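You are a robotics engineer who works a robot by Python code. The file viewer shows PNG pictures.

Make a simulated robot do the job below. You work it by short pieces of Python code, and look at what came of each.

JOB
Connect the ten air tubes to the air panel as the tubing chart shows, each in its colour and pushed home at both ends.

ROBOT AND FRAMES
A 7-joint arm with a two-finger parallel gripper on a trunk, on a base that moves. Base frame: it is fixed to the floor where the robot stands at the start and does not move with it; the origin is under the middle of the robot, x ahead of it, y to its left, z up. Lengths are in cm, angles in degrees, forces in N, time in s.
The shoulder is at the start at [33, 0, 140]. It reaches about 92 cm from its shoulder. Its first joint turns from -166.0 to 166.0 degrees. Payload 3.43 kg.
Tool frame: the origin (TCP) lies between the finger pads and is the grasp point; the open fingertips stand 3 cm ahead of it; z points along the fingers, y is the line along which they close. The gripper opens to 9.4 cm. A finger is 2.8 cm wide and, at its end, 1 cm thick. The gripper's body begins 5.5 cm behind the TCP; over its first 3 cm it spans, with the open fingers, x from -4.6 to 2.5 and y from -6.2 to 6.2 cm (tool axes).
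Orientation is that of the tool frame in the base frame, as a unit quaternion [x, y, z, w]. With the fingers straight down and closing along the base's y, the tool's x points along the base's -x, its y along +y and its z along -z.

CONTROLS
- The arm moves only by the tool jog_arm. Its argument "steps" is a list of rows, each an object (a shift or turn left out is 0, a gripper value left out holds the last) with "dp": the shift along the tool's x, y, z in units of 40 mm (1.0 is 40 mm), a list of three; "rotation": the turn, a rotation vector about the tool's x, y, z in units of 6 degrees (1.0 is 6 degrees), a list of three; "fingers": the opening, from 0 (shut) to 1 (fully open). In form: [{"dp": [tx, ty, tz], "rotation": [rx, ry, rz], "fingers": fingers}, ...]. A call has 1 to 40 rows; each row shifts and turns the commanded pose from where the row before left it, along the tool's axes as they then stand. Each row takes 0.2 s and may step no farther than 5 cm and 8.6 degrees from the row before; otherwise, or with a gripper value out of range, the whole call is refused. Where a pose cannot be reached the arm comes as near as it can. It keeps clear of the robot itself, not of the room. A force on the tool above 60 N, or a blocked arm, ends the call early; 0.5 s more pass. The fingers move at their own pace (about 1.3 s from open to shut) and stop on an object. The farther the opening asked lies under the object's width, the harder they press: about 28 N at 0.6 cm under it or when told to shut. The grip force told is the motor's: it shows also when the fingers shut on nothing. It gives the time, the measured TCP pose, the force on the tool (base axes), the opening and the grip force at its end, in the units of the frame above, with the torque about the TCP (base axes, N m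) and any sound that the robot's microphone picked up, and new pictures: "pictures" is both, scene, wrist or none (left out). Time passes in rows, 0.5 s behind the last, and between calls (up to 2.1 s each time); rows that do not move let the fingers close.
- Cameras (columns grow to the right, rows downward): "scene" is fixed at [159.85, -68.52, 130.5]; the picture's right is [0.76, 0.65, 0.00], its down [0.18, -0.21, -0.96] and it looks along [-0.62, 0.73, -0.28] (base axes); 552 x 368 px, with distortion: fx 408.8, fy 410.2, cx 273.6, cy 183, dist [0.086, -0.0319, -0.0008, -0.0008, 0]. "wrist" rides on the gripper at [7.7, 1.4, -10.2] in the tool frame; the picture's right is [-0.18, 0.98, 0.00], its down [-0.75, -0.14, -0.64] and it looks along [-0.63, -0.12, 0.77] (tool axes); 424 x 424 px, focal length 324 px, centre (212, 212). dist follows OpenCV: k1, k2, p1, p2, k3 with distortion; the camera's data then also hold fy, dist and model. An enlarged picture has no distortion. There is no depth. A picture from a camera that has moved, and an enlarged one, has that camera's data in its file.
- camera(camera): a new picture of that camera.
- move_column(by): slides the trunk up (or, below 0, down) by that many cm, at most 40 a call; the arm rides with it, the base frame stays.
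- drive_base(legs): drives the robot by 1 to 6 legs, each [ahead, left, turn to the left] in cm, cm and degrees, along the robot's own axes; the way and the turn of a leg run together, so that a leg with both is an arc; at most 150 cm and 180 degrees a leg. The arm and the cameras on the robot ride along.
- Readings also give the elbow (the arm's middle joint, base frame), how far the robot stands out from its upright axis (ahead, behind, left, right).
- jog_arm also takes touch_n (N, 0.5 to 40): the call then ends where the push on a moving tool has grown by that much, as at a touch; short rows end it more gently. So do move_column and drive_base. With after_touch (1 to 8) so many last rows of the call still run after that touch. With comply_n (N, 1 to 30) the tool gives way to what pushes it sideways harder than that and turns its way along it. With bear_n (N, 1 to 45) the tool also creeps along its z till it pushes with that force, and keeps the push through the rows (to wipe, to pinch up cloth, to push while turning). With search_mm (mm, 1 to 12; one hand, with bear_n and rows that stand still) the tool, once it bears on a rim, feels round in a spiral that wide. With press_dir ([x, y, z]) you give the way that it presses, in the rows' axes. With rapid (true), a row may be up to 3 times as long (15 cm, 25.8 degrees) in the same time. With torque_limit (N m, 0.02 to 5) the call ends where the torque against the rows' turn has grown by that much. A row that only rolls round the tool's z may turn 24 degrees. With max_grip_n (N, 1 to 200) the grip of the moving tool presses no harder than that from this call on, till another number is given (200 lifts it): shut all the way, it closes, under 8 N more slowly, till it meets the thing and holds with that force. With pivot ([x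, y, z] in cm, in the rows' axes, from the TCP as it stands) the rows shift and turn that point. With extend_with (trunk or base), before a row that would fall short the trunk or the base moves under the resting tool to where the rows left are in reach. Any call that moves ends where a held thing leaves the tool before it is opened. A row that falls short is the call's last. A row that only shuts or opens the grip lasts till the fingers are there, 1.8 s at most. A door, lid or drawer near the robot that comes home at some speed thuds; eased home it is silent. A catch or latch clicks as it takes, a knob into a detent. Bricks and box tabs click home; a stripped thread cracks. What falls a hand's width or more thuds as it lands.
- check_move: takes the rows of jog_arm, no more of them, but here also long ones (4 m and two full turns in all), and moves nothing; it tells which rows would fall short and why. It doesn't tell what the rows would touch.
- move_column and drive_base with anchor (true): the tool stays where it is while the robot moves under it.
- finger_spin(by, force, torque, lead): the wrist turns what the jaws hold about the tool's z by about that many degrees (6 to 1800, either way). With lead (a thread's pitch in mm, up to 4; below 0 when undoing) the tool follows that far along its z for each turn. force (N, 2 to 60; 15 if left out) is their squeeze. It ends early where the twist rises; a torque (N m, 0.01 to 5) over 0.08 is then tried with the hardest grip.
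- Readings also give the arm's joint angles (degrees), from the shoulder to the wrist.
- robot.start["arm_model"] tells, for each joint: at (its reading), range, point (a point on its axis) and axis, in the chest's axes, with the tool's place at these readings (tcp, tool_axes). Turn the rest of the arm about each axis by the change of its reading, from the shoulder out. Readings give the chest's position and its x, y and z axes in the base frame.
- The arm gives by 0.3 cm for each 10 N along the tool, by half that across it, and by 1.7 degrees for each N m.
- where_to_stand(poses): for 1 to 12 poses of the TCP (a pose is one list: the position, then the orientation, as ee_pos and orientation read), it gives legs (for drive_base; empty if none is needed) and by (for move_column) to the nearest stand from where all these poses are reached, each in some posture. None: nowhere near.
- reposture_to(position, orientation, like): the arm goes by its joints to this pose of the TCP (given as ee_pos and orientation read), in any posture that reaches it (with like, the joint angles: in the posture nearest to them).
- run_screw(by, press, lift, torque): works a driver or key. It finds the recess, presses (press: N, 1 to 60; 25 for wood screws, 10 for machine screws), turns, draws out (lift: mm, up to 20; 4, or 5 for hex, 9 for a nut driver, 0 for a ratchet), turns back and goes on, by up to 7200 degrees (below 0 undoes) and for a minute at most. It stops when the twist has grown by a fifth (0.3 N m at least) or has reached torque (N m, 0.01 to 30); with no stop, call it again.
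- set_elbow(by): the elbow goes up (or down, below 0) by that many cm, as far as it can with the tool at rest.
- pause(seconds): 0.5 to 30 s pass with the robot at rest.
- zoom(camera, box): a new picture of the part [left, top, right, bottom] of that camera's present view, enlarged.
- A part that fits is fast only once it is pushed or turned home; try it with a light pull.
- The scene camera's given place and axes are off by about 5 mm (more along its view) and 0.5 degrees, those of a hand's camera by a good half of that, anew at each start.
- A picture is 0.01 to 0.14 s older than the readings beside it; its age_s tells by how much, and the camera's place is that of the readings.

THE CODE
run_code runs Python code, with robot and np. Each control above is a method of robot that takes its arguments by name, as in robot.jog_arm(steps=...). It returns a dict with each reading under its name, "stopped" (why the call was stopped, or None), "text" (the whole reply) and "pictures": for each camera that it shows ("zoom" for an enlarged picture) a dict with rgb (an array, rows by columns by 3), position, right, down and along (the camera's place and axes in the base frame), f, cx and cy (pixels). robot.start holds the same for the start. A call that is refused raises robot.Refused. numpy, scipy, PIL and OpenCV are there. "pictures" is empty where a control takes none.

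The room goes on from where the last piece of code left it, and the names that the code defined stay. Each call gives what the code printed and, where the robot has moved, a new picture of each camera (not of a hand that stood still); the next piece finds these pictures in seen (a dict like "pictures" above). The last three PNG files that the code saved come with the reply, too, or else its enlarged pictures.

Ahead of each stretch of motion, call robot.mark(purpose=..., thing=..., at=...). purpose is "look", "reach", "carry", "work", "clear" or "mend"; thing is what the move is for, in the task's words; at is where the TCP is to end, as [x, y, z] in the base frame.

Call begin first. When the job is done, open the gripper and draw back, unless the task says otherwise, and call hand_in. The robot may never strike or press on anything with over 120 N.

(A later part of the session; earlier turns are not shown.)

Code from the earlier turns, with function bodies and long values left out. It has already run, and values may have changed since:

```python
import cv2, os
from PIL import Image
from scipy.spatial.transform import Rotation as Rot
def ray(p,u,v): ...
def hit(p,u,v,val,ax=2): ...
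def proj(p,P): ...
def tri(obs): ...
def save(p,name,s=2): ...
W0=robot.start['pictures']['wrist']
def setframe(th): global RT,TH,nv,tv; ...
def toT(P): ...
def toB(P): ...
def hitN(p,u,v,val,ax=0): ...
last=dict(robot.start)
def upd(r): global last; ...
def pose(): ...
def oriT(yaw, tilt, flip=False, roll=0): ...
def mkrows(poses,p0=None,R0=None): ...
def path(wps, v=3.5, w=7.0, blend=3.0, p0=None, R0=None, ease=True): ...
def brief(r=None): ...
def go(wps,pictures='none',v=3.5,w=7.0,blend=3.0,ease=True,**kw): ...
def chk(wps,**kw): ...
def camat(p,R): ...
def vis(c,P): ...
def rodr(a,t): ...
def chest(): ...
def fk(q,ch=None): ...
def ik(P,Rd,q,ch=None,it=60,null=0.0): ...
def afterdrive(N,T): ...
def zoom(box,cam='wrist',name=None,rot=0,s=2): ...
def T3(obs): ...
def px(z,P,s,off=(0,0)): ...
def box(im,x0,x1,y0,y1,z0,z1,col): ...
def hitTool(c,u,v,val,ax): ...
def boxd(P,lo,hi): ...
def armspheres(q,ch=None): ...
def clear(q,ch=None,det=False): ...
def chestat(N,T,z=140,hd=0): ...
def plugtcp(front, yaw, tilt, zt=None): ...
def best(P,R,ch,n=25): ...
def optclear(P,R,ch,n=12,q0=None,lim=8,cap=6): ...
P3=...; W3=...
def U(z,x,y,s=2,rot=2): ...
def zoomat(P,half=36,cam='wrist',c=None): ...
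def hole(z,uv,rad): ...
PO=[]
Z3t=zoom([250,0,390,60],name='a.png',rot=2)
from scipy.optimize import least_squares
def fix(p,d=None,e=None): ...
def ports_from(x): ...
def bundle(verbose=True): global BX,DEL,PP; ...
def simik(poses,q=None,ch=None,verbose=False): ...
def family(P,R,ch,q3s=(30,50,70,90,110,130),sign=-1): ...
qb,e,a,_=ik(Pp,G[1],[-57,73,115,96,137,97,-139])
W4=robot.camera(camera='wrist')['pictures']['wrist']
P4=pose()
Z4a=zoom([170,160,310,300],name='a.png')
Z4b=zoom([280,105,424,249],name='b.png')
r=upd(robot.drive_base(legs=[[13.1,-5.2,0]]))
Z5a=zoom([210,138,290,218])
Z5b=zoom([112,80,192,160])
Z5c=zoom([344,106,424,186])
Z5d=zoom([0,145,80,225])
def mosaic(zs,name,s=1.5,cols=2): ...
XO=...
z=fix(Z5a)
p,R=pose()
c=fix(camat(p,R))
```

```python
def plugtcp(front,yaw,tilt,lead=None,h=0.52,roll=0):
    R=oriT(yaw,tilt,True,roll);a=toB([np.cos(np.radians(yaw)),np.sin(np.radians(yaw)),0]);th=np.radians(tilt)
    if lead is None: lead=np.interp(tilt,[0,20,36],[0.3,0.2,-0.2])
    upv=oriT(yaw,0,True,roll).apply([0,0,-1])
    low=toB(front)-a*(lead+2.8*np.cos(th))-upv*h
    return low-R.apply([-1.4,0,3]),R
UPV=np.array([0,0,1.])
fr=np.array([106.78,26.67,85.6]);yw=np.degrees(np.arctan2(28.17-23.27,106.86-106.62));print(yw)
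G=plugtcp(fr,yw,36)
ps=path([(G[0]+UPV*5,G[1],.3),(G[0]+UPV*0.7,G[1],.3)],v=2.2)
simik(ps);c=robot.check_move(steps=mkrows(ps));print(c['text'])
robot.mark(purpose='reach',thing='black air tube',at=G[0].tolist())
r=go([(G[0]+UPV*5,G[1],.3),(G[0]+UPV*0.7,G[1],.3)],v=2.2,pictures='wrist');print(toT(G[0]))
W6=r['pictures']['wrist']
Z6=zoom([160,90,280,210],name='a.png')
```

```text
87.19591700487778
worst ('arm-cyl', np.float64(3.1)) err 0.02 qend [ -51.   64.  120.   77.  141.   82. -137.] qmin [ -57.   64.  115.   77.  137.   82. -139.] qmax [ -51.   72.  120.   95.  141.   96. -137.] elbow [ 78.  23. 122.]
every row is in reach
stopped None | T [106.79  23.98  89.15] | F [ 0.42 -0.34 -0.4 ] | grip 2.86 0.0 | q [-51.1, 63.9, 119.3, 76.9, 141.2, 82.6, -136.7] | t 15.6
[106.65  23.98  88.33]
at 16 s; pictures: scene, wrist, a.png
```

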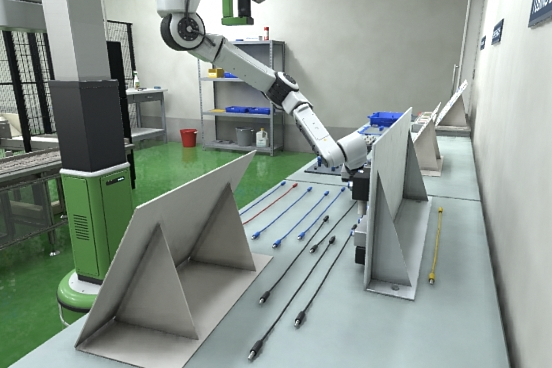

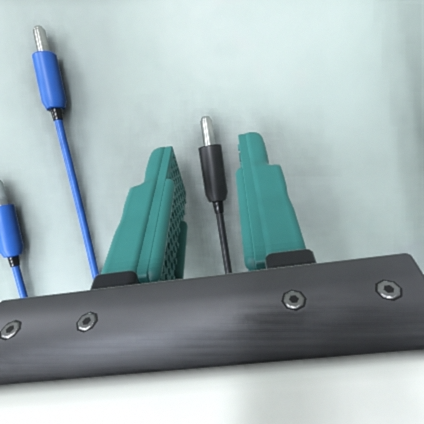

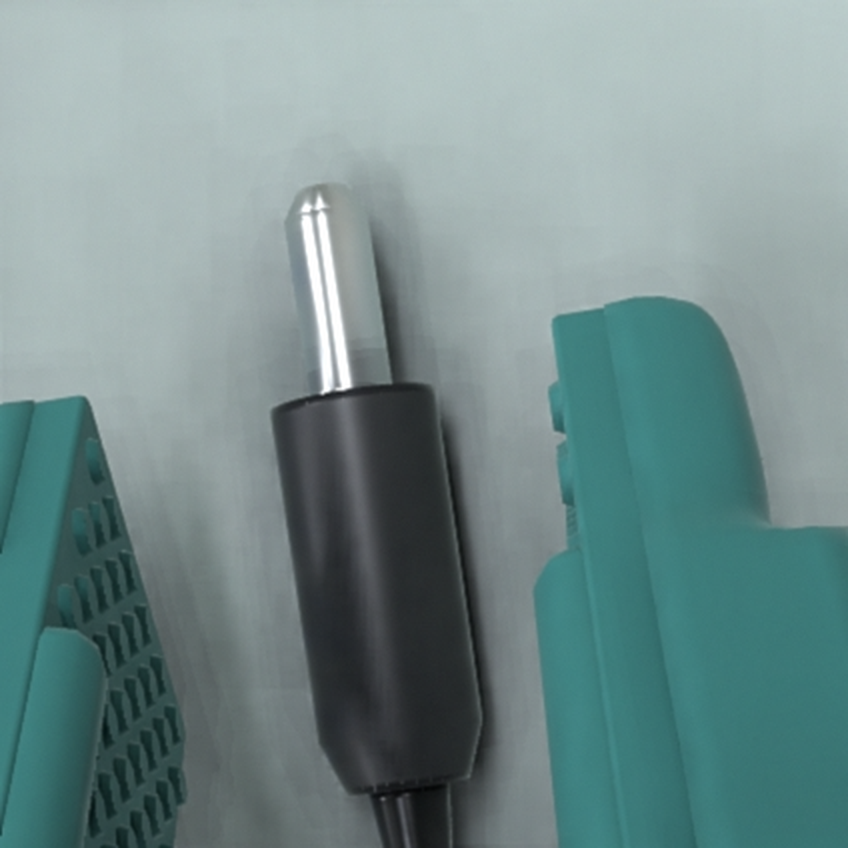

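```python
from scipy.ndimage import map_coordinates,gaussian_filter
def axis_of(yaw,pitch):
    y,p=np.radians(yaw),np.radians(pitch);return toB([np.cos(y)*np.cos(p),np.sin(y)*np.cos(p),np.sin(p)])
def projN(c,P):
    q=P-c['position'];d=q@c['along'];return np.stack([c['cx']+c['f']*(q@c['right'])/d,c['cy']+c['f']*(q@c['down'])/d],-1)
def plugpts(c,x,inhand=False):
    # x: front N,T,z, yaw, pitch ; returns edge points, a second point along the edge, group
    F=toB(x[:3]);a=axis_of(x[3],x[4]);w=c['position']-F;wp=w-a*(w@a);D=np.linalg.norm(wp);e1=wp/D;e2=np.cross(a,e1)
    A=[];B=[];g=[]
    def ring(s,r,ph): return F+a*s+r*(np.cos(ph)*e1+np.sin(ph)*e2)
    for sg in(-1,1):
        for s in np.linspace(-2.25,-0.12,14):
            ph=sg*np.arccos(.6/D);A.append(ring(s,.6,ph));B.append(ring(s+.05,.6,ph));g.append(0)
        for s in np.linspace(.45,1.2,10):
            ph=sg*np.arccos(.3/D);A.append(ring(s,.3,ph));B.append(ring(s+.05,.3,ph));g.append(1)
    for ph in np.linspace(-1.25,1.25,15): A.append(ring(0,.6,ph));B.append(ring(0,.6,ph+.05));g.append(2)
    top=0 if (w@a)<1.5 else np.pi
    for ph in np.linspace(-.7,.7,5): A.append(ring(1.5,.17,ph+top));B.append(ring(1.5,.17,ph+top+.05));g.append(3)
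    for ph in np.linspace(-.9,.9,7): A.append(ring(-2.8,.45,ph));B.append(ring(-2.8,.45,ph+.05));g.append(4)
    return projN(c,np.array(A)),projN(c,np.array(B)),np.array(g)
def fitplug(zs,x0,sig=(1,1,.05,20,2),wins=(.22,.12,.06,.04),groups=(0,1,2,3,4),show=None,s=2):
    zs=zs if isinstance(zs,list) else [zs];cs=[fix(z) for z in zs];x=np.array(x0,float);x0=x.copy()
    ims=[gaussian_filter(z['rgb'].astype(float),(.8,.8,0)) for z in zs]
    for win in wins:
        M=[]
        for c,im in zip(cs,ims):
            A,B,g=plugpts(c,x);t=B-A;t/=np.linalg.norm(t,axis=1)[:,None];n=np.stack([t[:,1],-t[:,0]],1)
            k=c['f']/((toB(x[:3])-c['position'])@c['along']);L=max(win*k,2.5);d=np.arange(-L,L+.01,.25)
            S=A[:,None]+d[None,:,None]*n[:,None]-.5
            pr=np.stack([map_coordinates(im[...,j],[S[...,1],S[...,0]],order=1,mode='nearest') for j in range(3)],-1)
            gr=np.linalg.norm(np.gradient(pr,axis=1),axis=2)*4
            sc=np.minimum(gr,25)*np.exp(-.5*(d/L)**2)+gr*.05;i=sc.argmax(1)
            for q in range(len(i)):
                while 0<i[q]<len(d)-1 and max(gr[q,i[q]-1],gr[q,i[q]+1])>gr[q,i[q]]: i[q]+=1 if gr[q,i[q]+1]>gr[q,i[q]-1] else -1
            wgt=(gr[np.arange(len(i)),i]>3)&(i>0)&(i<len(d)-1)&np.isin(g,groups)&(A>3).all(1)&(A<np.array(im.shape[1::-1])-3).all(1)
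            M.append((A+d[i][:,None]*n,n,wgt,k))
        def res(x):
            r=[]
            for c,(E,n,wgt,k) in zip(cs,M): r+=list((((plugpts(c,x)[0]-E)*n).sum(1)/k/0.012)[wgt])
            return np.array(r)
        def tot(x):
            r=res(x);r=np.sign(r)*np.sqrt(2*np.log1p(r*r/2));return np.r_[r,(x-x0)/sig]
        o=least_squares(tot,x,x_scale=[.1,.1,.1,2,2]);x=o.x
    if show:
        tiles=[]
        for z,c,(E,n,wgt,k) in zip(zs,cs,M):
            im=cv2.resize(np.ascontiguousarray(z['rgb']),None,fx=s,fy=s,interpolation=cv2.INTER_CUBIC)
            for P in plugpts(c,x)[0]: cv2.circle(im,tuple(int(v) for v in np.round(P*s-.5)),2,(255,0,0),-1)
            for P in E[wgt]: cv2.circle(im,tuple(int(v) for v in np.round(P*s-.5)),1,(255,255,0),-1)
            tiles.append(im)
        mosaic(tiles,show,1)
    r=res(x);print('plug',x.round(2),'inl',int((np.abs(r)<2).sum()),'/',len(r),'tip',toT(toB(x[:3])+1.5*axis_of(x[3],x[4])))
    return x
x=fitplug(Z5a,[106.78,26.67,85.6,87.2,0],show='a.png')
x=fitplug(Z6,x,show='b.png')
x=fitplug(Z6,x,sig=(1,1,1,20,20))
x=fitplug(Z5a,x,sig=(1,1,1,20,20))
```

```text
plug [106.77  26.68  85.53  87.18   1.24] inl 70 / 73 tip [106.85  28.17  85.57]
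plug [106.82  26.86  85.6   87.14   0.9 ] inl 72 / 74 tip [106.9   28.35  85.62]
plug [106.83  26.85  85.63  87.14   0.79] inl 71 / 73 tip [106.9   28.35  85.65]
plug [106.78  26.73  85.13  87.14   3.05] inl 70 / 72 tip [106.85  28.23  85.21]
at 16 s; pictures: a.png, b.png
```

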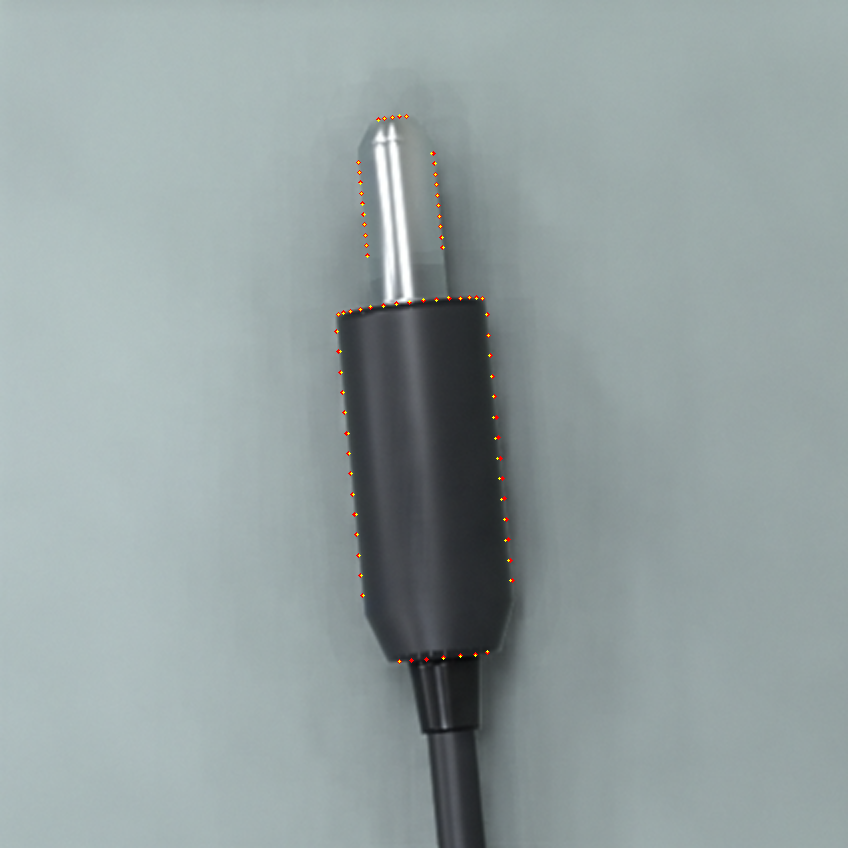

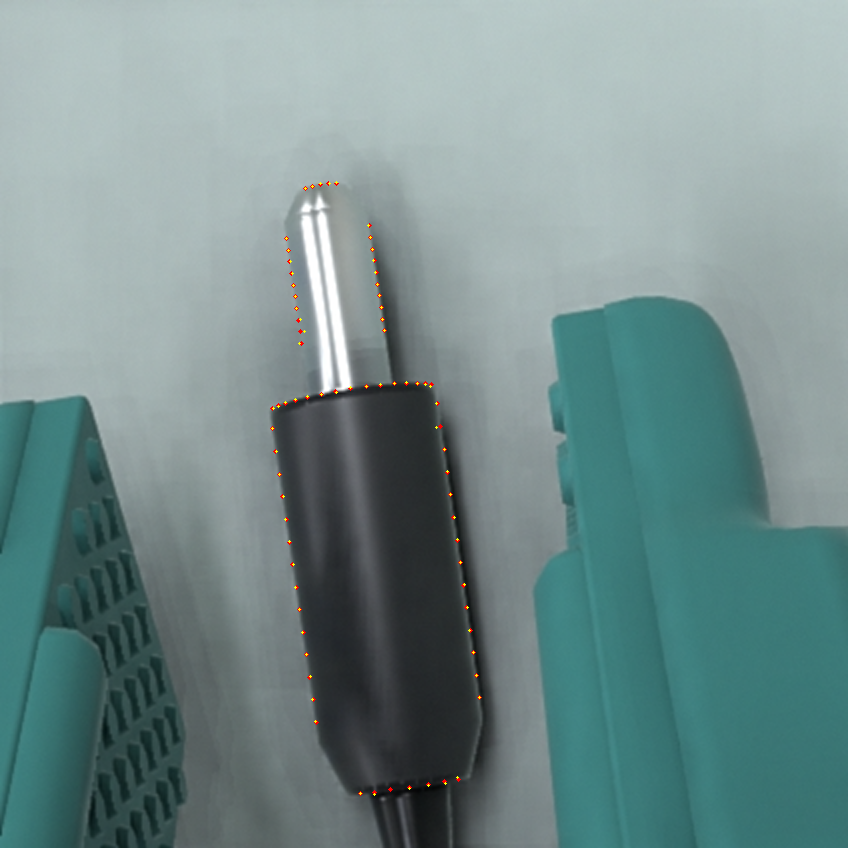

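```python
XO.append(('blk2tip',*U(Z6,322,185,2,0)))
G=plugtcp([106.81,26.83,85.6],87.15,36)
ps=[(G[0]+UPV*d,G[1],None) for d in (0.45,0.2,0.1,0.02,-0.06,-0.14,-0.22,-0.3,-0.38)]
r=upd(robot.jog_arm(steps=mkrows(ps),touch_n=2));brief(r);print(r['text'],toT(G[0]))
```

```text
stopped stopped in row 7: the force on the tool changed by as much as was asked; the commanded pose now lies on the row's line, as far along as the tool got | T [106.63  24.2   88.28] | F [-0.46 -0.8   1.5 ] | grip 2.86 0.1 | q [-51.0, 63.2, 119.9, 75.6, 141.8, 81.3, -136.4] | t 17.5
time_s: 17.5
ee_pos: [94.61, 54.81, 88.28]
orientation: [0.585, 0.75, 0.191, -0.243]
contact_force: [-0.2, -0.9, 1.5]
moment: [-0.01, 0.04, 0.03]
grip_width: 2.86
finger_force: 0.1
joint angles: [-51.0, 63.2, 119.9, 75.6, 141.8, 81.3, -136.4]
elbow: [67.77, 44.9, 121.32]
joints allow a turn about the tool's z of: [320.0, -50.0]
trunk travel left (down, up): [-59.2, 1.8]
robot x, y, heading: [20.99, 6.67, 17.1]
stands out: [89.2, 45.0, 32.2, 34.3]
chest position: [52.66, 16.35, 139.74]
chest axes: [[0.9553, 0.2956, -0.0002], [-0.2956, 0.9553, -0.0001], [0.0001, 0.0001, 1.0]]
stopped in row 7: the force on the tool changed by as much as was asked; the commanded pose now lies on the row's line, as far along as the tool got [106.68  24.14  88.33]
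at 18 s; pictures: scene, wrist
```

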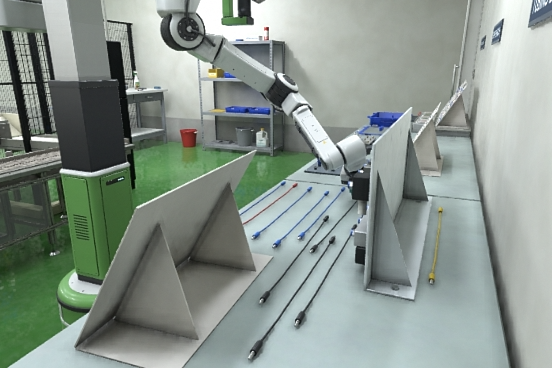

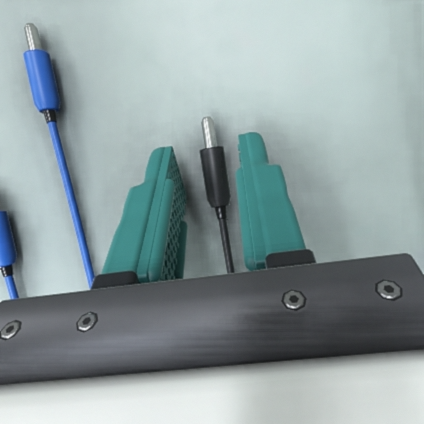

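```python
p,R=pose()
r=upd(robot.jog_arm(steps=mkrows([(p+UPV*0.08,R,0.0),(p+UPV*0.08,R,0.0),(p+UPV*0.08,R,0.0)])));brief(r)
HB=[175,100,251,176]
Z7=zoom(HB);x=fitplug(Z7,[106.75,26.83,85.6,87.15,0],sig=(1,1,1,20,20),groups=(1,2,3),show='a.png')
Z7b=zoom([150,100,290,240],name='b.png')
```

```text
stopped None | T [106.55  24.12  88.28] | F [-0.61 -0.96 -0.4 ] | grip 1.08 28.0 | q [-51.1, 63.3, 119.9, 75.9, 141.8, 81.4, -136.4] | t 18.9
plug [106.5   27.31  83.39  84.7    3.74] inl 31 / 32 tip [106.64  28.8   83.48]
at 19 s; pictures: scene, wrist, a.png, b.png
```

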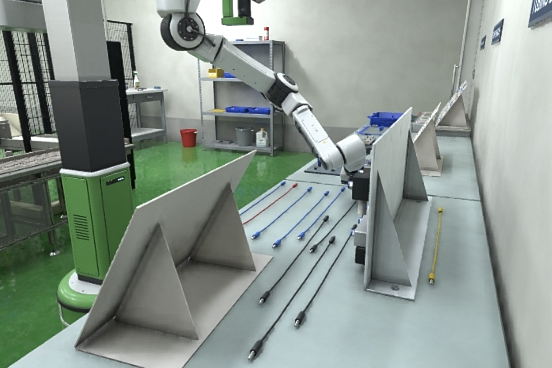

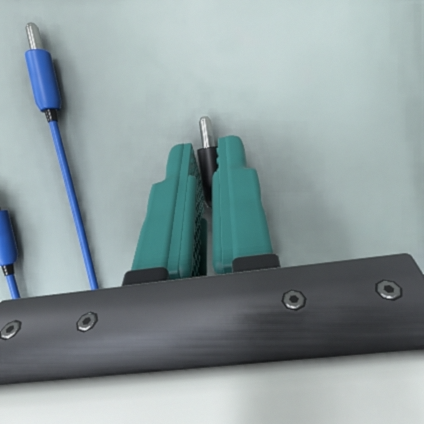

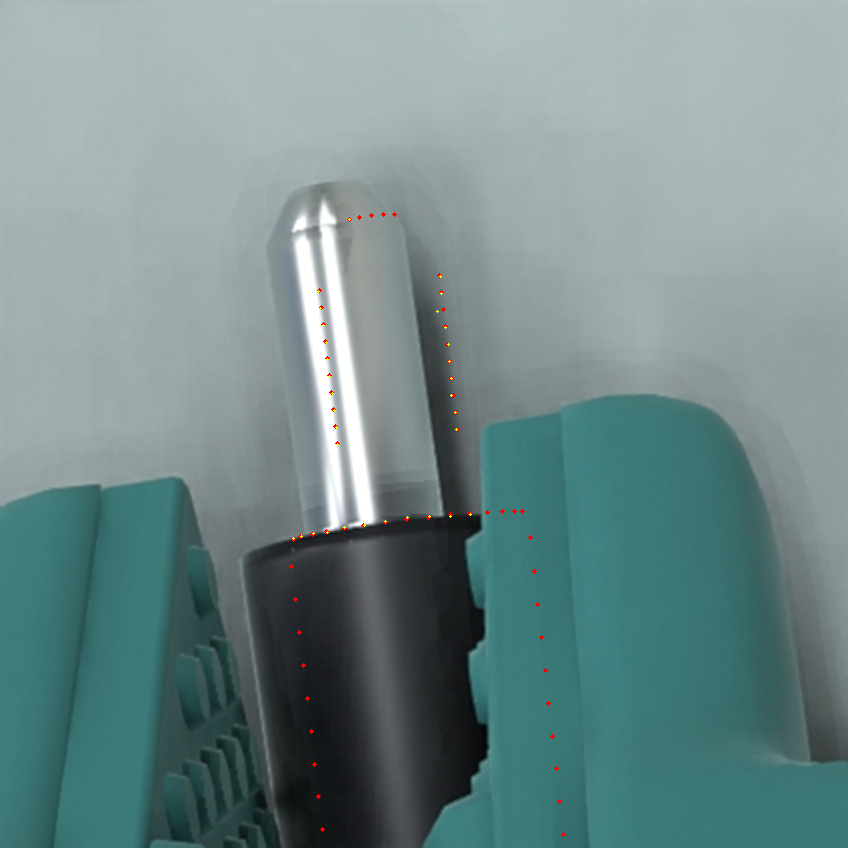

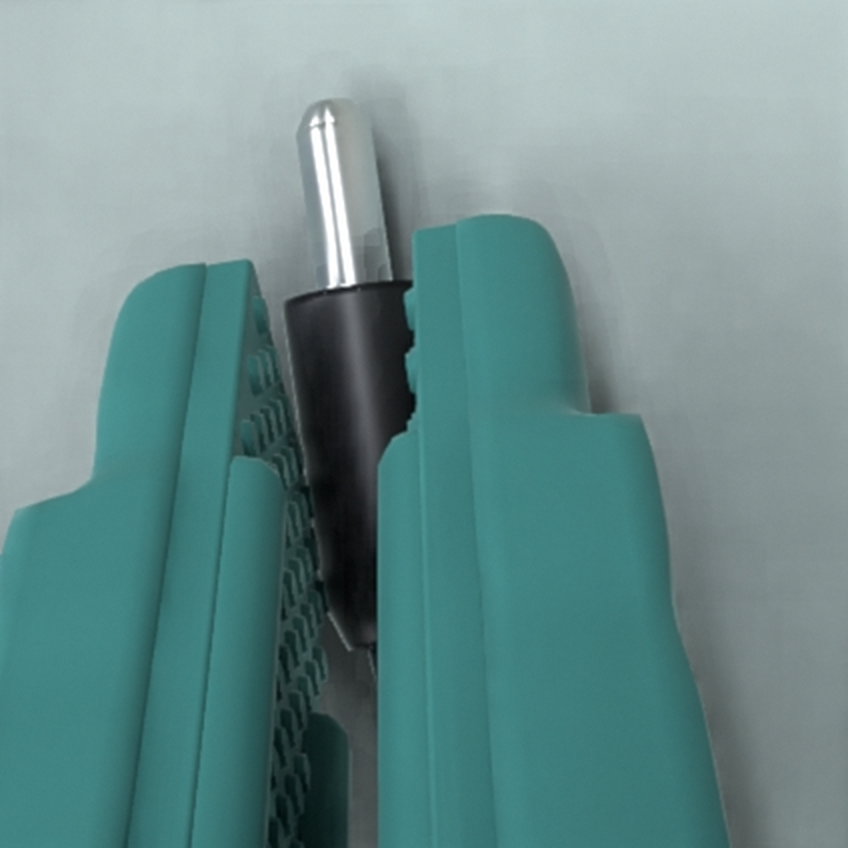

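```python
ms=[]
for W,(p,R) in [(W0,(np.array(robot.start['ee_pos']),Rot.from_quat(robot.start['orientation']))),(W3,P3),(W4,P4),(Z7,pose())]:
    ms.append((R.inv().apply(W['position']-p),np.array([R.inv().apply(W[k]) for k in('right','down','along')])))
CAMP=np.mean([m[0] for m in ms],0);CAMR=Rot.from_matrix([m[1].T for m in ms]).mean().as_matrix().T
print([np.degrees((Rot.from_matrix(m[1].T)*Rot.from_matrix(CAMR.T).inv()).magnitude()).round(3) for m in ms],CAMP)
def toolpose(z):
    M=Rot.from_matrix(np.array([z['right'],z['down'],z['along']]).T);R=M*Rot.from_matrix(CAMR.T).inv();return z['position']-R.apply(CAMP),R
def edgefit(zs,ptsf,x0,sig,wins,show=None,s=2,xs=None):
    zs=zs if isinstance(zs,list) else [zs];cs=[fix(z) for z in zs];x=np.array(x0,float);x0=x.copy()
    ims=[gaussian_filter(z['rgb'].astype(float),(.8,.8,0)) for z in zs]
    for win in wins:
        M=[]
        for c,im in zip(cs,ims):
            A,B,ok=ptsf(c,x);t=B-A;t/=np.linalg.norm(t,axis=1)[:,None];n=np.stack([t[:,1],-t[:,0]],1)
            k=c['f']/((toB(x[:3])-c['position'])@c['along']);L=max(win*k,2.5);d=np.arange(-L,L+.01,.25)
            S=A[:,None]+d[None,:,None]*n[:,None]-.5
            pr=np.stack([map_coordinates(im[...,j],[S[...,1],S[...,0]],order=1,mode='nearest') for j in range(3)],-1)
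            gr=np.linalg.norm(np.gradient(pr,axis=1),axis=2)*4
            sc=np.minimum(gr,12)*np.exp(-.5*(d/L)**2)+gr*.02;i=sc.argmax(1)
            for q in range(len(i)):
                while 0<i[q]<len(d)-1 and max(gr[q,i[q]-1],gr[q,i[q]+1])>gr[q,i[q]]: i[q]+=1 if gr[q,i[q]+1]>gr[q,i[q]-1] else -1
            wgt=(gr[np.arange(len(i)),i]>2.5)&(i>0)&(i<len(d)-1)&ok&(A>3).all(1)&(A<np.array(im.shape[1::-1])-3).all(1)
            M.append((A+d[i][:,None]*n,n,wgt,k,ok))
        def res(x):
            r=[]
            for c,(E,n,wgt,k,ok) in zip(cs,M): r+=list((((ptsf(c,x)[0]-E)*n).sum(1)/k/0.01)[wgt])
            return np.array(r)
        def tot(x):
            r=res(x);r=np.sign(r)*np.sqrt(2*np.log1p(r*r/2));return np.r_[r,(x-x0)/sig]
        x=x+least_squares(lambda d:tot(x+d),np.zeros(len(x)),x_scale=xs if xs is not None else 1,diff_step=None).x
    tiles=[]
    for z,c,(E,n,wgt,k,ok) in zip(zs,cs,M):
        im=cv2.resize(np.ascontiguousarray(z['rgb']),None,fx=s,fy=s,interpolation=cv2.INTER_CUBIC)
        for P in ptsf(c,x)[0][ok]: cv2.circle(im,tuple(int(v) for v in np.round(P*s-.5)),2 if s>1.4 else 1,(255,0,0),-1)
        for P in E[wgt]: cv2.circle(im,tuple(int(v) for v in np.round(P*s-.5)),1 if s>1.4 else 0,(255,255,0),-1)
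        tiles.append(im)
    if show: mosaic(tiles,show,1)
    r=res(x);return x,int((np.abs(r)<2).sum()),int(sum(m[4].sum() for m in M)),tiles[0]
def handpts(c,x):
    A,B,g=plugpts(c,x);mid=projN(c,toB(x[:3])[None])[0]
    ok=(g==1)|(g==3);i=np.arange(len(g))
    sl=np.where(g==0)[0];left=sl[:14] if A[sl[:14],0].mean()<A[sl[14:],0].mean() else sl[14:]
    ok[left[6:]]=True
    ar=np.where(g==2)[0];ar=ar[np.argsort(A[ar,0])][:11];ok[ar]=True
    return A,B,ok
def inhand(z,tilt,x0=None,sig=(.3,.1,.15,3,4),show=None,s=1.5):
    # plug's pose relative to its nominal place in the fingers: front dN,dT,dz, yaw, pitch
    p,R=plugtcp([0,0,0],0,tilt);c=camat(p,R);c.update({k:z[k] for k in('f','cx','cy','rgb')})
    best=None
    for d in ([(0,0)] if x0 is not None else [(a,b) for a in(-.24,-.12,0,.12,.24) for b in(-.06,.06)]):
        xi=np.array(x0 if x0 is not None else [0,0,0,0,0],float);xi[:2]+=d
        o=edgefit(c,handpts,xi,sig,(.12,.06,.03,.025),s=s,xs=[.1,.1,.1,2,2])
        if best is None or o[1]>best[1]: best=o
    x=best[0];tip=x[:3]+toT(1.5*axis_of(x[3],x[4]))
    if show: save(best[3],show,1)
    print('inhand',x.round(3),'inl',best[1],'/',best[2],'tip',tip);return x,best[3]
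RC,RH,HP=0.75,0.42,0.05
def portpts(c,x):
    F=toB(x[:3]);a=nv;w=c['position']-F;wp=w-a*(w@a);D=np.linalg.norm(wp);e1=wp/D;e2=np.cross(a,e1)
    rc,rh,hp=(x[3:6] if len(x)>3 else (RC,RH,HP));A=[];B=[]
    def ring(s,r,ph): return F+a*s+r*(np.cos(ph)*e1+np.sin(ph)*e2)
    for ph in np.linspace(0,2*np.pi,36,endpoint=False): A.append(ring(0,rc,ph));B.append(ring(0,rc,ph+.03))
    for sg in(-1,1):
        for s in np.linspace(.06,.36,8):
            ph=sg*np.arccos(rc/D);A.append(ring(s,rc,ph));B.append(ring(s+.05,rc,ph))
    return projN(c,np.array(A)),projN(c,np.array(B)),np.ones(len(A),bool)
bundle()
hx,im1=inhand(Z7,36)
o=edgefit(Z5c,portpts,[*PP['P'],.75,.42,.05],[.2,.2,.2,.1,.1,.1],(.15,.08,.04,.03),s=1.5,xs=.1);print(o[:3],PP['P'])
mosaic([im1,o[3]],'a.png',1)
```

```text
[np.float64(0.032), np.float64(0.19), np.float64(0.141), np.float64(0.081)] [  7.8    1.38 -10.2 ]
rms 0.37 DEL [ 0.08 -0.2  -0.22  0.22 -0.01 -0.13] [0.13 0.24 0.2  0.21 0.16 0.15]
th,Nl,zl,Nu,zu,Ns,Ne [ -0.28 114.54  92.95 114.52 105.97 114.49 114.51] [0.22 0.15 0.24 0.16 0.23 0.22 0.18]
{'P': 25.89, '1A': 18.17, '1B': 13.56, '2A': 8.16, '2B': 3.56, '3A': -1.84, '3B': -6.45, '4A': -11.84, '4B': -16.45, 'V5': -24.66, 'SUP': 30.77, 'LR': 23.02, 'LF': 16.63, 'SR': 10.84, 'SF': 4.45, 'PR': -1.35, 'PF': -7.75, 'CR': -13.56, 'CF': -19.96, 'EJ': -30.16}
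{'b2tip': array([87.57, 30.2 , 85.57]), 'b4tip': array([99.19, 34.69, 85.54]), 'blk2tip': array([106.9 ,  28.24,  85.51])}
inhand [ 0.01  0.03 -0.01 -0.34  1.48] inl 43 / 44 tip [1.51 0.03 0.03]
(array([114.65,  25.88,  92.94,   0.74,   0.42,   0.05]), 52, 52) [114.66  25.9   92.95]
at 19 s; pictures: a.png
```

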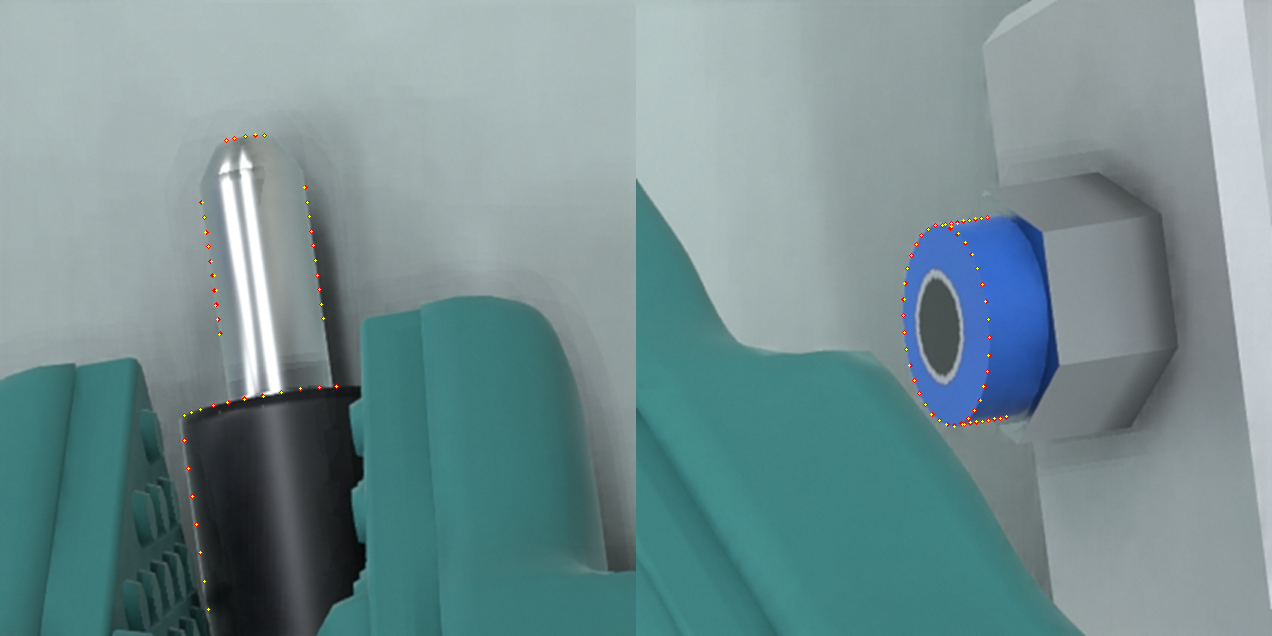

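```python
YAW0=-0.3
def run(wps,v=2.5,w=7,blend=2.5,pictures='none',check=True,**kw):
    ps=path(wps,v,w,blend)
    if check:
        simik(ps)
        c=robot.check_move(steps=mkrows(ps[:40]) if len(ps)<=40 else mkrows(ps[1::2][:39]+ps[-1:]))
        if 'every row' not in c['text']: print(c['text']);return None
    return go(wps,pictures,v,w,blend,**kw)
def pre(port,tilt,gap=1.0): return plugtcp(PP[port]-[1.5+gap,0,0],YAW0,tilt)
I=pre('1B',36);p,R=pose()
robot.mark(purpose='carry',thing='black air tube to VALVE 1 B',at=I[0].tolist())
m=plugtcp([107.5,15,93.6],15,36)
r=run([(p+UPV*4,R,None),(*m,None),(*I,None)])
Z8=zoom([150,40,270,160],name='a.png');Z8h=zoom(HB);hx,im1=inhand(Z8h,36,show='b.png')
zoom([250,150,400,280],'scene','c.png')
```

```text
worst ('hand-cyl', np.float64(2.8)) err 1.71 qend [-63.  79. 134. 101. 163.  37. -88.] qmin [ -66.   64.  119.   78.  141.   37. -136.] qmax [-52.  79. 136. 109. 164.  85. -88.] elbow [ 74.  31. 130.]
would fall short: row 13 (row 13: joint 5 at its end (1 is at the shoulder); short by 0.7 cm and 5.0 degrees; another posture of the arm reaches the last pose; with extend_with the robot looks for a place from which the rows are in reach)
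inhand [ 0.01  0.04 -0.02 -0.38  1.51] inl 43 / 44 tip [1.51 0.03 0.02]
at 19 s; pictures: scene, wrist, a.png, b.png, c.png
```

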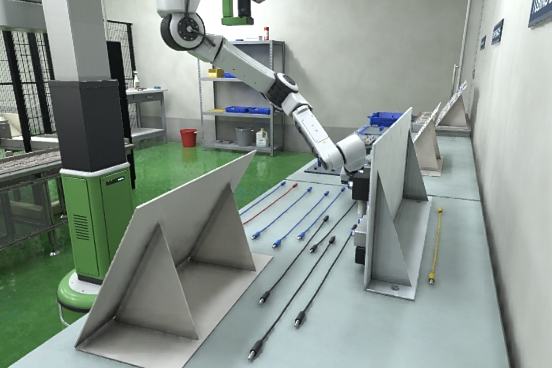

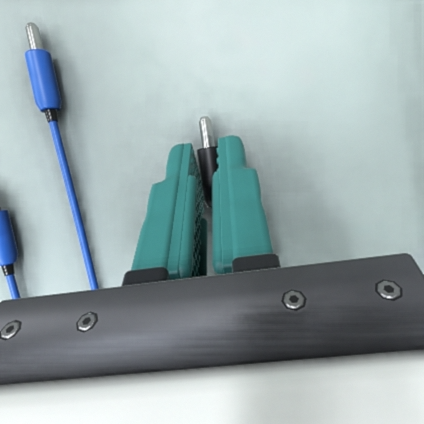

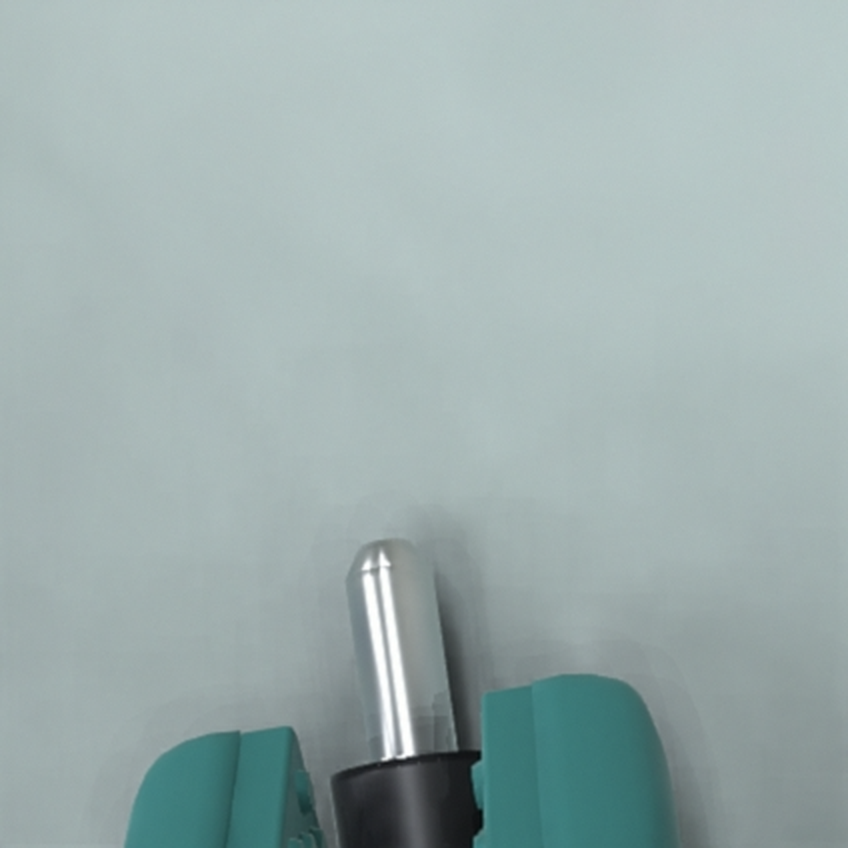

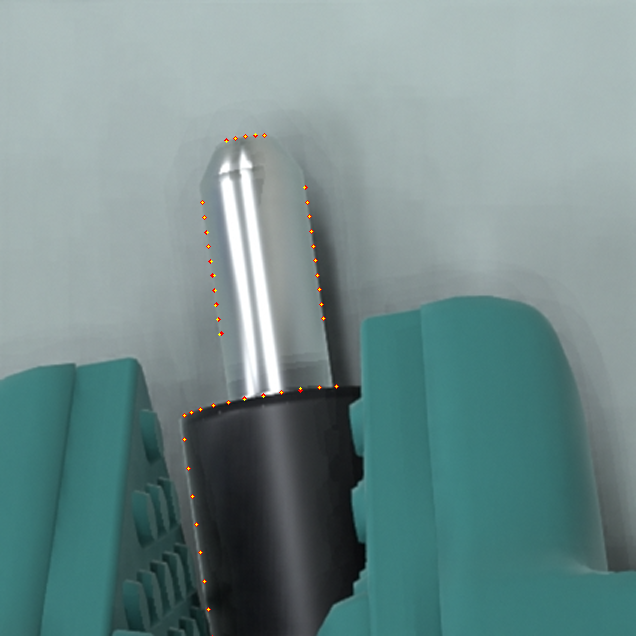

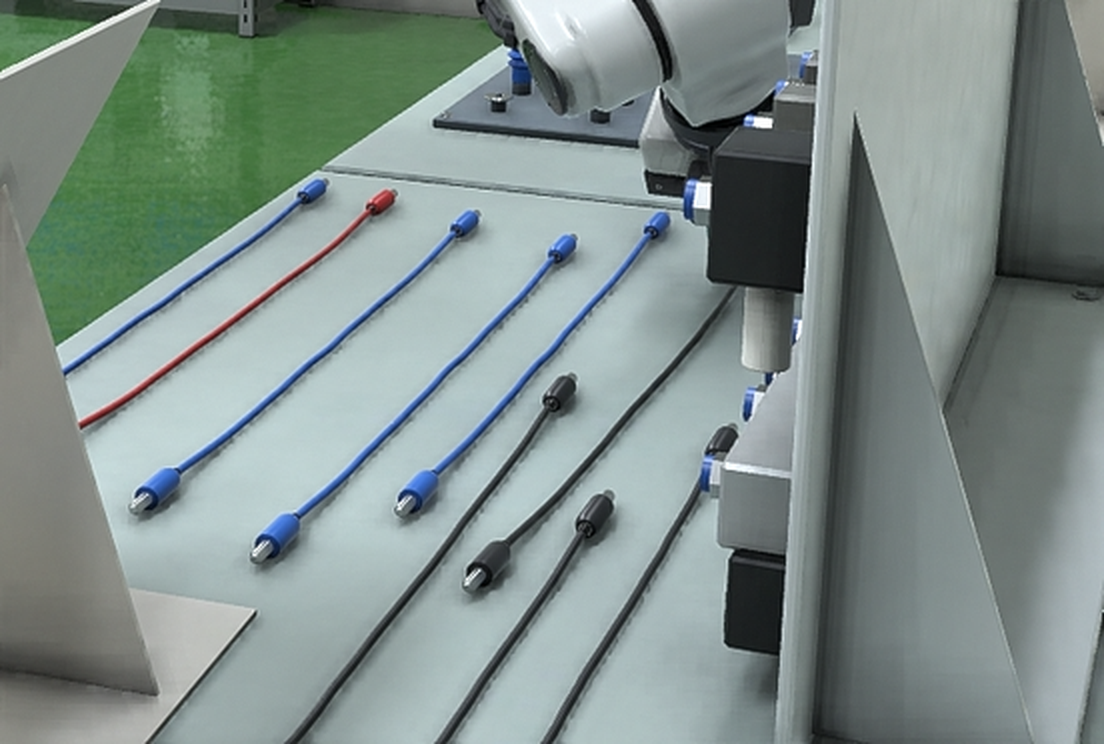

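```python
def seq_test(zc,Tc=0,Nc=55.1):
    q=np.array(last['joint angles']);p,R=pose()
    for z in np.linspace(139.7,zc,8): q,e,a,pts=ik(p,R,q,chestat(Nc,Tc,z))
    ch=chestat(Nc,Tc,zc);print('--- trunk',zc,Tc,q.round())
    def leg(a,b,q,n=14):
        ps=[]
        for t in np.linspace(0,1,n)[1:]:
            v=np.array(a)*(1-t)+np.array(b)*t;ps.append((*plugtcp(v[:3]+[0,0,5*np.sin(np.pi*t)],v[3],v[4]),None))
        return simik(ps,q,ch)
    S=[[106.8,26.8,85.6,87,36],[114.5,13.5,93,0,36],[99,33,85.6,90,36],[114.5,18,93,0,36],[107,-13,85.6,90,36],[114.5,-12,93,0,36],[100,-25,85.6,-100,20],[114.5,23,106,0,20],[75,-19,85.6,-90,36],[114.5,-2,93,0,36],[85,25,85.6,125,20],[114.5,-20,106,0,20]]
    for a,b in zip(S[:-1],S[1:]): q=leg(a,b,q)
for zc in (130,120): seq_test(zc)
```

```text
--- trunk 130 0 [ -56.   71.  115.   91.  138.   92. -136.]
worst ('hand-cyl', np.float64(0.4)) err 0.0 qend [-63.  88. 124. 110. 148.  43. -79.] qmin [ -64.   73.  116.   96.  139.   43. -133.] qmax [-57.  88. 124. 114. 148.  91. -79.] elbow [ 75.  32. 127.]
worst ('hand-cyl', np.float64(1.6)) err 0.0 qend [ -71.   71.  119.  101.  142.   93. -136.] qmin [ -71.   71.  119.  101.  142.   49. -136.] qmax [-65.  87. 123. 118. 149.  93. -85.] elbow [ 70.  32. 116.]
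worst ('hand-cyl', np.float64(0.4)) err 0.0 qend [-66.  89. 125. 107. 145.  38. -75.] qmin [ -71.   74.  119.  105.  143.   38. -132.] qmax [-66.  89. 125. 116. 148.  91. -75.] elbow [ 73.  33. 127.]
worst ('arm-chart3', np.float64(-0.7)) err 0.01 qend [  -6.   61.   95.   74.  128.  113. -161.] qmin [ -65.   61.   95.   74.  128.   48. -161.] qmax [ -6.  87. 123. 116. 149. 113. -83.] elbow [ 88.  -0. 112.]
worst ('arm-chart4', np.float64(-2.1)) err 0.0 qend [-35.  80. 117. 110. 149.  68. -96.] qmin [ -35.   63.   96.   80.  130.   68. -156.] qmax [ -9.  80. 117. 111. 149. 113. -96.] elbow [ 87.  18. 122.]
worst ('hand-cyl', np.float64(1.2)) err 0.02 qend [-10. 101. 141. 105.  82.  19.  17.] qmin [-38.  82. 118. 105.  82.  16. -91.] qmax [-10. 104. 142. 118. 148.  63.  17.] elbow [ 92.   4. 134.]
worst ('hand-cyl', np.float64(4.8)) err 0.39 qend [-53. 123. 134. 103.  72.  29. -35.] qmin [-53. 107. 132. 103.  72.   9. -35.] qmax [-13. 124. 147. 121.  91.  29.   7.] elbow [ 77.  24. 148.]
worst ('hand-table', np.float64(6.4)) err 2.45 qend [-62.  68. 147. 143. 159.  44. -14.] qmin [-71.  68. 128. 112.  83.  21. -51.] qmax [-57. 124. 147. 147. 164.  44. -14.] elbow [ 72.  29. 113.]
worst ('hand-cyl', np.float64(0.4)) err 0.0 qend [-53.  59. 103. 112. 156.  75. -66.] qmin [-71.  59. 103. 112. 152.  46. -66.] qmax [-53.  70. 146. 146. 158.  75. -17.] elbow [ 77.  23. 110.]
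worst ('hand-cyl', np.float64(2.3)) err 0.96 qend [ -90.   53.  110.  121.  138.  113. -159.] qmin [ -90.   49.   98.  116.  137.   84. -159.] qmax [-55.  61. 110. 128. 160. 115. -74.] elbow [ 58.  29. 107.]
worst ('hand-panel', np.float64(4.8)) err 0.05 qend [-23.  83.  90. 105. 117.  89. -81.] qmin [ -84.   56.   90.  105.  117.   89. -159.] qmax [-23.  83. 109. 133. 135. 115. -81.] elbow [ 90.  11. 125.]
--- trunk 120 0 [ -59.   78.  108.  102.  131.  101. -134.]
worst ('hand-cyl', np.float64(0.4)) err 0.0 qend [-68.  91. 110. 118. 133.  53. -68.] qmin [ -68.   81.  106.  105.  132.   53. -131.] qmax [-60.  91. 110. 121. 136.  99. -68.] elbow [ 72.  33. 119.]
worst ('hand-cyl', np.float64(1.6)) err 0.0 qend [ -73.   79.  111.  112.  134.  101. -134.] qmin [ -73.   79.  107.  112.  134.   59. -134.] qmax [-69.  91. 111. 125. 137. 101. -74.] elbow [ 69.  34. 112.]
worst ('hand-cyl', np.float64(0.4)) err 0.0 qend [-71.  92. 110. 115. 130.  49. -62.] qmin [ -74.   81.  107.  115.  130.   49. -130.] qmax [-71.  92. 110. 123. 136.  99. -62.] elbow [ 70.  34. 120.]
worst ('arm-chart3', np.float64(-0.7)) err 0.04 qend [  -9.   77.  100.   87.  110.  115. -169.] qmin [ -69.   77.  100.   87.  110.   58. -169.] qmax [ -9.  91. 109. 123. 137. 115. -73.] elbow [ 91.   2. 111.]
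worst ('arm-chart4', np.float64(-1.8)) err 0.0 qend [-36.  92. 111. 118. 137.  71. -96.] qmin [ -36.   79.  101.   91.  111.   71. -164.] qmax [-11.  92. 111. 118. 137. 115. -96.] elbow [ 87.  19. 120.]
worst ('hand-cyl', np.float64(1.2)) err 0.0 qend [-25.  99. 117. 113.  86.  42.  17.] qmin [-40.  93. 110. 113.  86.  38. -90.] qmax [-25. 104. 117. 124. 135.  66.  17.] elbow [ 90.  12. 124.]
worst ('hand-cyl', np.float64(4.8)) err 0.0 qend [-63. 124. 113. 101.  69.  47. -30.] qmin [-64. 103. 107. 101.  69.  41. -30.] qmax [-30. 124. 116. 123.  86.  47.  11.] elbow [ 73.  27. 139.]
worst ('hand-table', np.float64(2.1)) err 11.01 qend [-51.  90. 145. 147. 164.  38. -38.] qmin [-81.  90. 103. 111.  73.  23. -54.] qmax [-51. 124. 145. 147. 164.  44. -28.] elbow [ 80.  28. 117.]
worst ('hand-cyl', np.float64(0.4)) err 8.66 qend [ -43.  108.  126.  121.  139.   49. -104.] qmin [ -57.   95.  125.  121.  139.   33. -104.] qmax [-43. 113. 142. 147. 164.  49. -45.] elbow [ 83.  22. 130.]
worst ('hand-cyl', np.float64(2.3)) err 3.55 qend [ -85.   79.  108.  132.  112.  104. -172.] qmin [ -85.   79.  108.  125.  103.   56. -172.] qmax [ -45.  113.  124.  137.  135.  104. -111.] elbow [ 62.  36. 112.]
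worst ('hand-panel', np.float64(4.8)) err 0.21 qend [-23.  94.  84. 104. 105.  92. -81.] qmin [ -80.   79.   84.  104.   99.   92. -172.] qmax [-23.  94. 104. 138. 110. 110. -81.] elbow [ 91.  11. 123.]
at 19 s; pictures: none, as the robot has not moved
```

```python
I=pre('1B',36,1.2);p,R=pose()
robot.mark(purpose='carry',thing='black air tube to VALVE 1 B',at=I[0].tolist())
r=run([(p+UPV*10,R,None),(I[0]+UPV*9,I[1],None)],blend=4)
if r and not r['stopped']:
    r=upd(robot.move_column(by=-9));brief(r);print(toT(I[0]))
    Z8=zoom([150,40,270,160],name='a.png');Z8h=zoom(HB);hx,im1=inhand(Z8h,36,show='b.png')
    zoom([250,150,400,280],'scene','c.png')
```

```text
worst ('hand-manif', np.float64(3.2)) err 0.01 qend [-65.  90. 129. 113. 153.  41. -86.] qmin [ -65.   64.  117.   78.  139.   41. -136.] qmax [-52.  90. 129. 113. 154.  90. -86.] elbow [ 74.  32. 137.]
stopped None | T [109.25  13.66 104.83] | F [-0.15 -0.16 -0.6 ] | grip 1.07 28.4 | q [-67.9, 84.3, 123.1, 113.5, 150.1, 46.2, -76.3] | t 23.2
stopped None | T [109.13  13.61  95.85] | F [ 0.11  0.7  -0.7 ] | grip 1.07 28.1 | q [-68.2, 84.0, 122.4, 113.8, 149.6, 46.8, -75.5] | t 24.9
[109.21  13.58  95.68]
inhand [ 0.    0.06 -0.    0.02  1.37] inl 43 / 44 tip [1.5  0.06 0.03]
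at 25 s; pictures: scene, wrist, a.png, b.png, c.png
```

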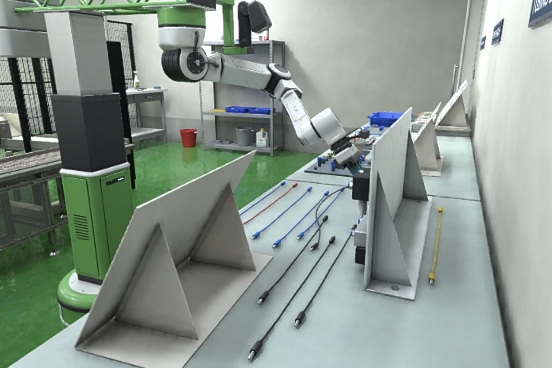

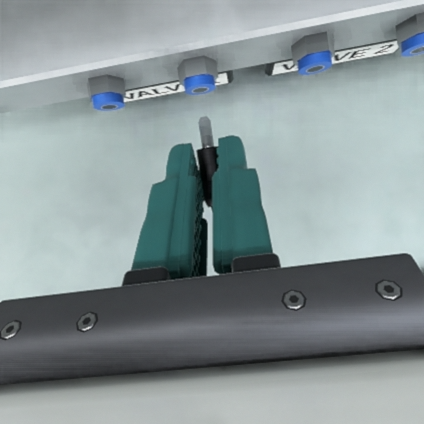

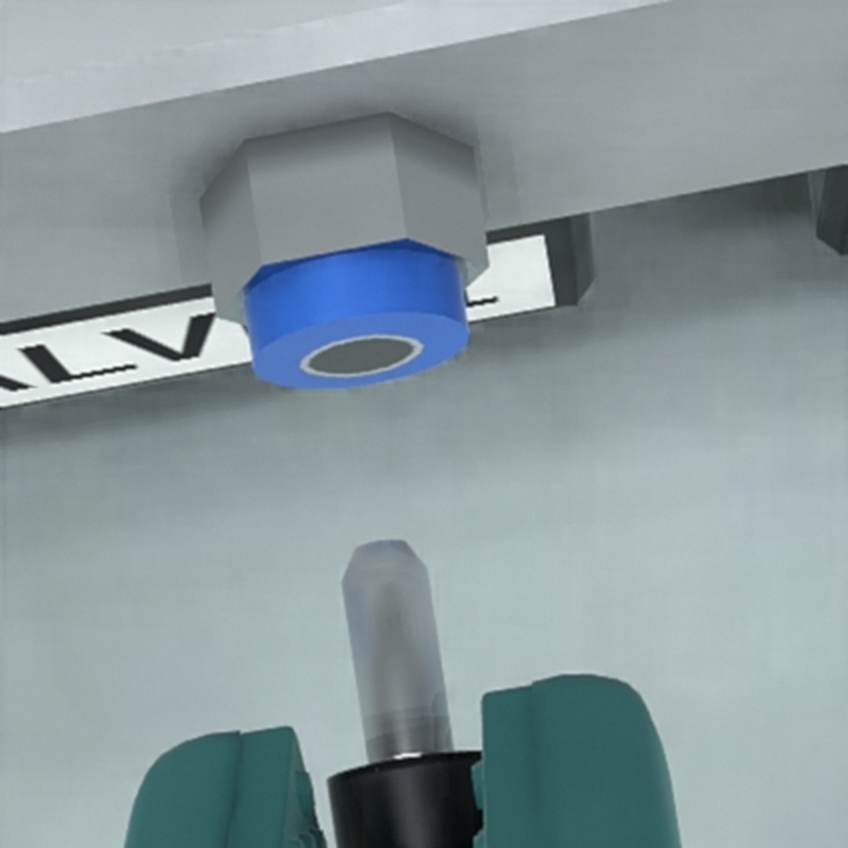

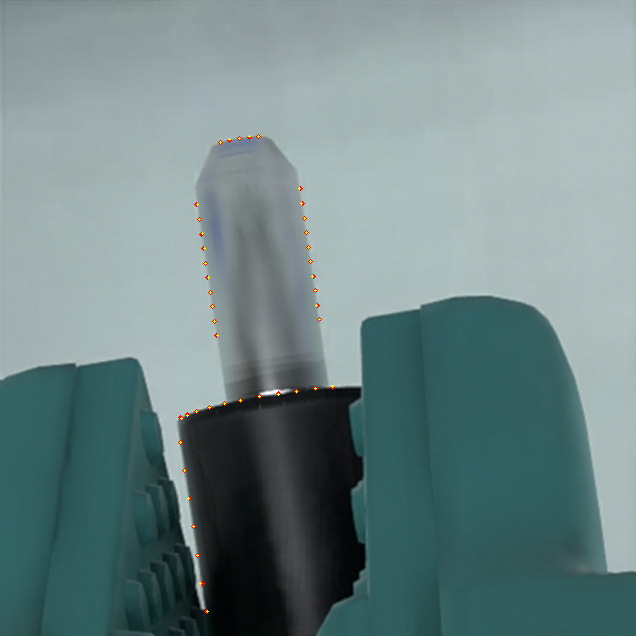

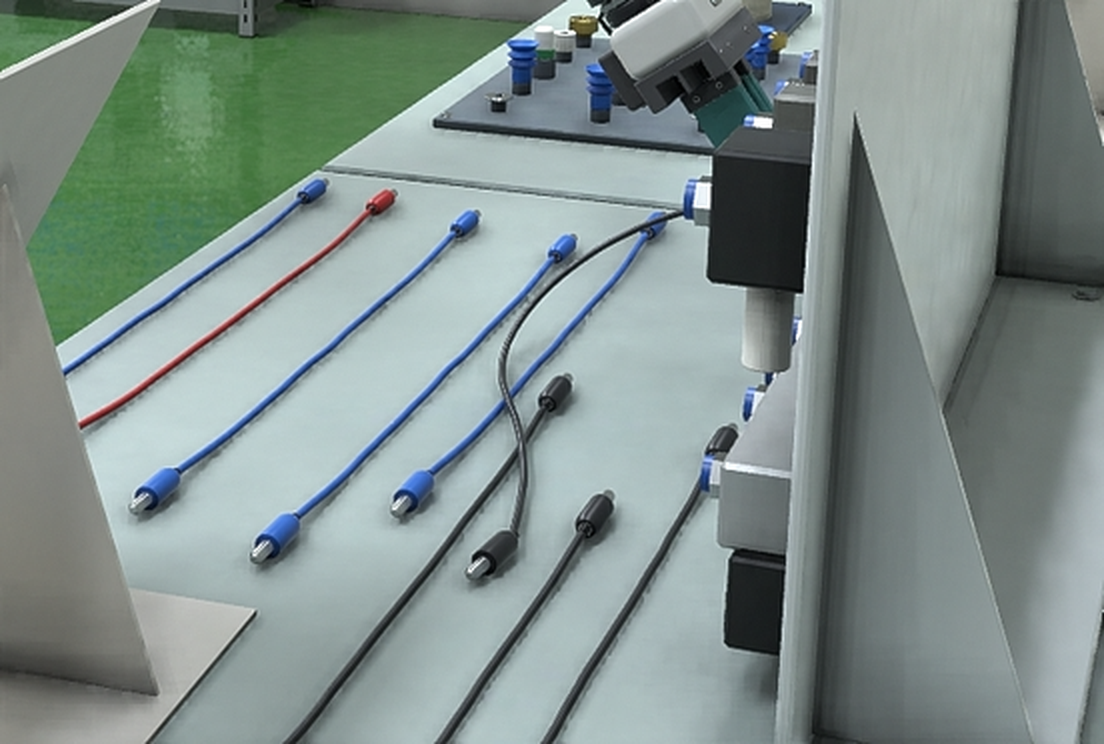

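```python
def fitport(k,z=None,sz=.05,s=1.5,c=None,x0=None):
    x0=np.array(PP[k] if x0 is None else x0)
    if z is None: z=zoomat(toB(x0),36,c=c or fix(camat(*pose())))
    best=None
    for d in [(0,0),(.15,0),(-.15,0),(0,.15),(0,-.15)]:
        o=edgefit(z,portpts,x0+[*d,0],[.5,.5,sz],(.15,.08,.04,.03),s=s,xs=.1)
        if best is None or o[1]>best[1]: best=o
    print(k,best[0],best[1],'/',best[2],'map',PP[k]);return best[0],best[3],z
ims=[]
for k in('1A','1B','2A'):
    x,im,z=fitport(k,sz=1,s=1);ims.append(im)
    c=fix(z);PO.append((k,z,*proj(c,toB(x-[.05,0,0]))))
mosaic(ims,'a.png',1,3)
bundle()
def plugnow(z,hx,tilt):
    # front and axis of the held plug in the table frame, by the picture's own camera pose
    p,R=toolpose(z);p0,R0=plugtcp([0,0,0],0,tilt);M=R*R0.inv()
    return toT(p+M.apply(toB(hx[:3])-p0)),toT(M.apply(axis_of(hx[3],hx[4])))
hx,_=inhand(Z8h,36);F,a=plugnow(Z8h,hx,36);print(F,a,'tip',F+1.5*a)
x,im,z=fitport('1B',sz=1)
```

```text
Traceback (most recent call last):
  File "code42", line 12, in <module>
    x,im,z=fitport(k,sz=1,s=1);ims.append(im)
           ~~~~~~~^^^^^^^^^^^^
  File "code42", line 4, in fitport
    if z is None: z=zoomat(toB(x0),36,c=c or fix(camat(*pose())))
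                    ~~~~~~^^^^^^^^^^^^^^^^^^^^^^^^^^^^^^^^^^^^^^^
  File "code23", line 7, in zoomat
    u,v=proj(c,P);h,w=c['rgb'].shape[:2];hx=half*w/h
                      ~^^^^^^^
KeyError: 'rgb'
at 25 s; pictures: none, as the robot has not moved
```

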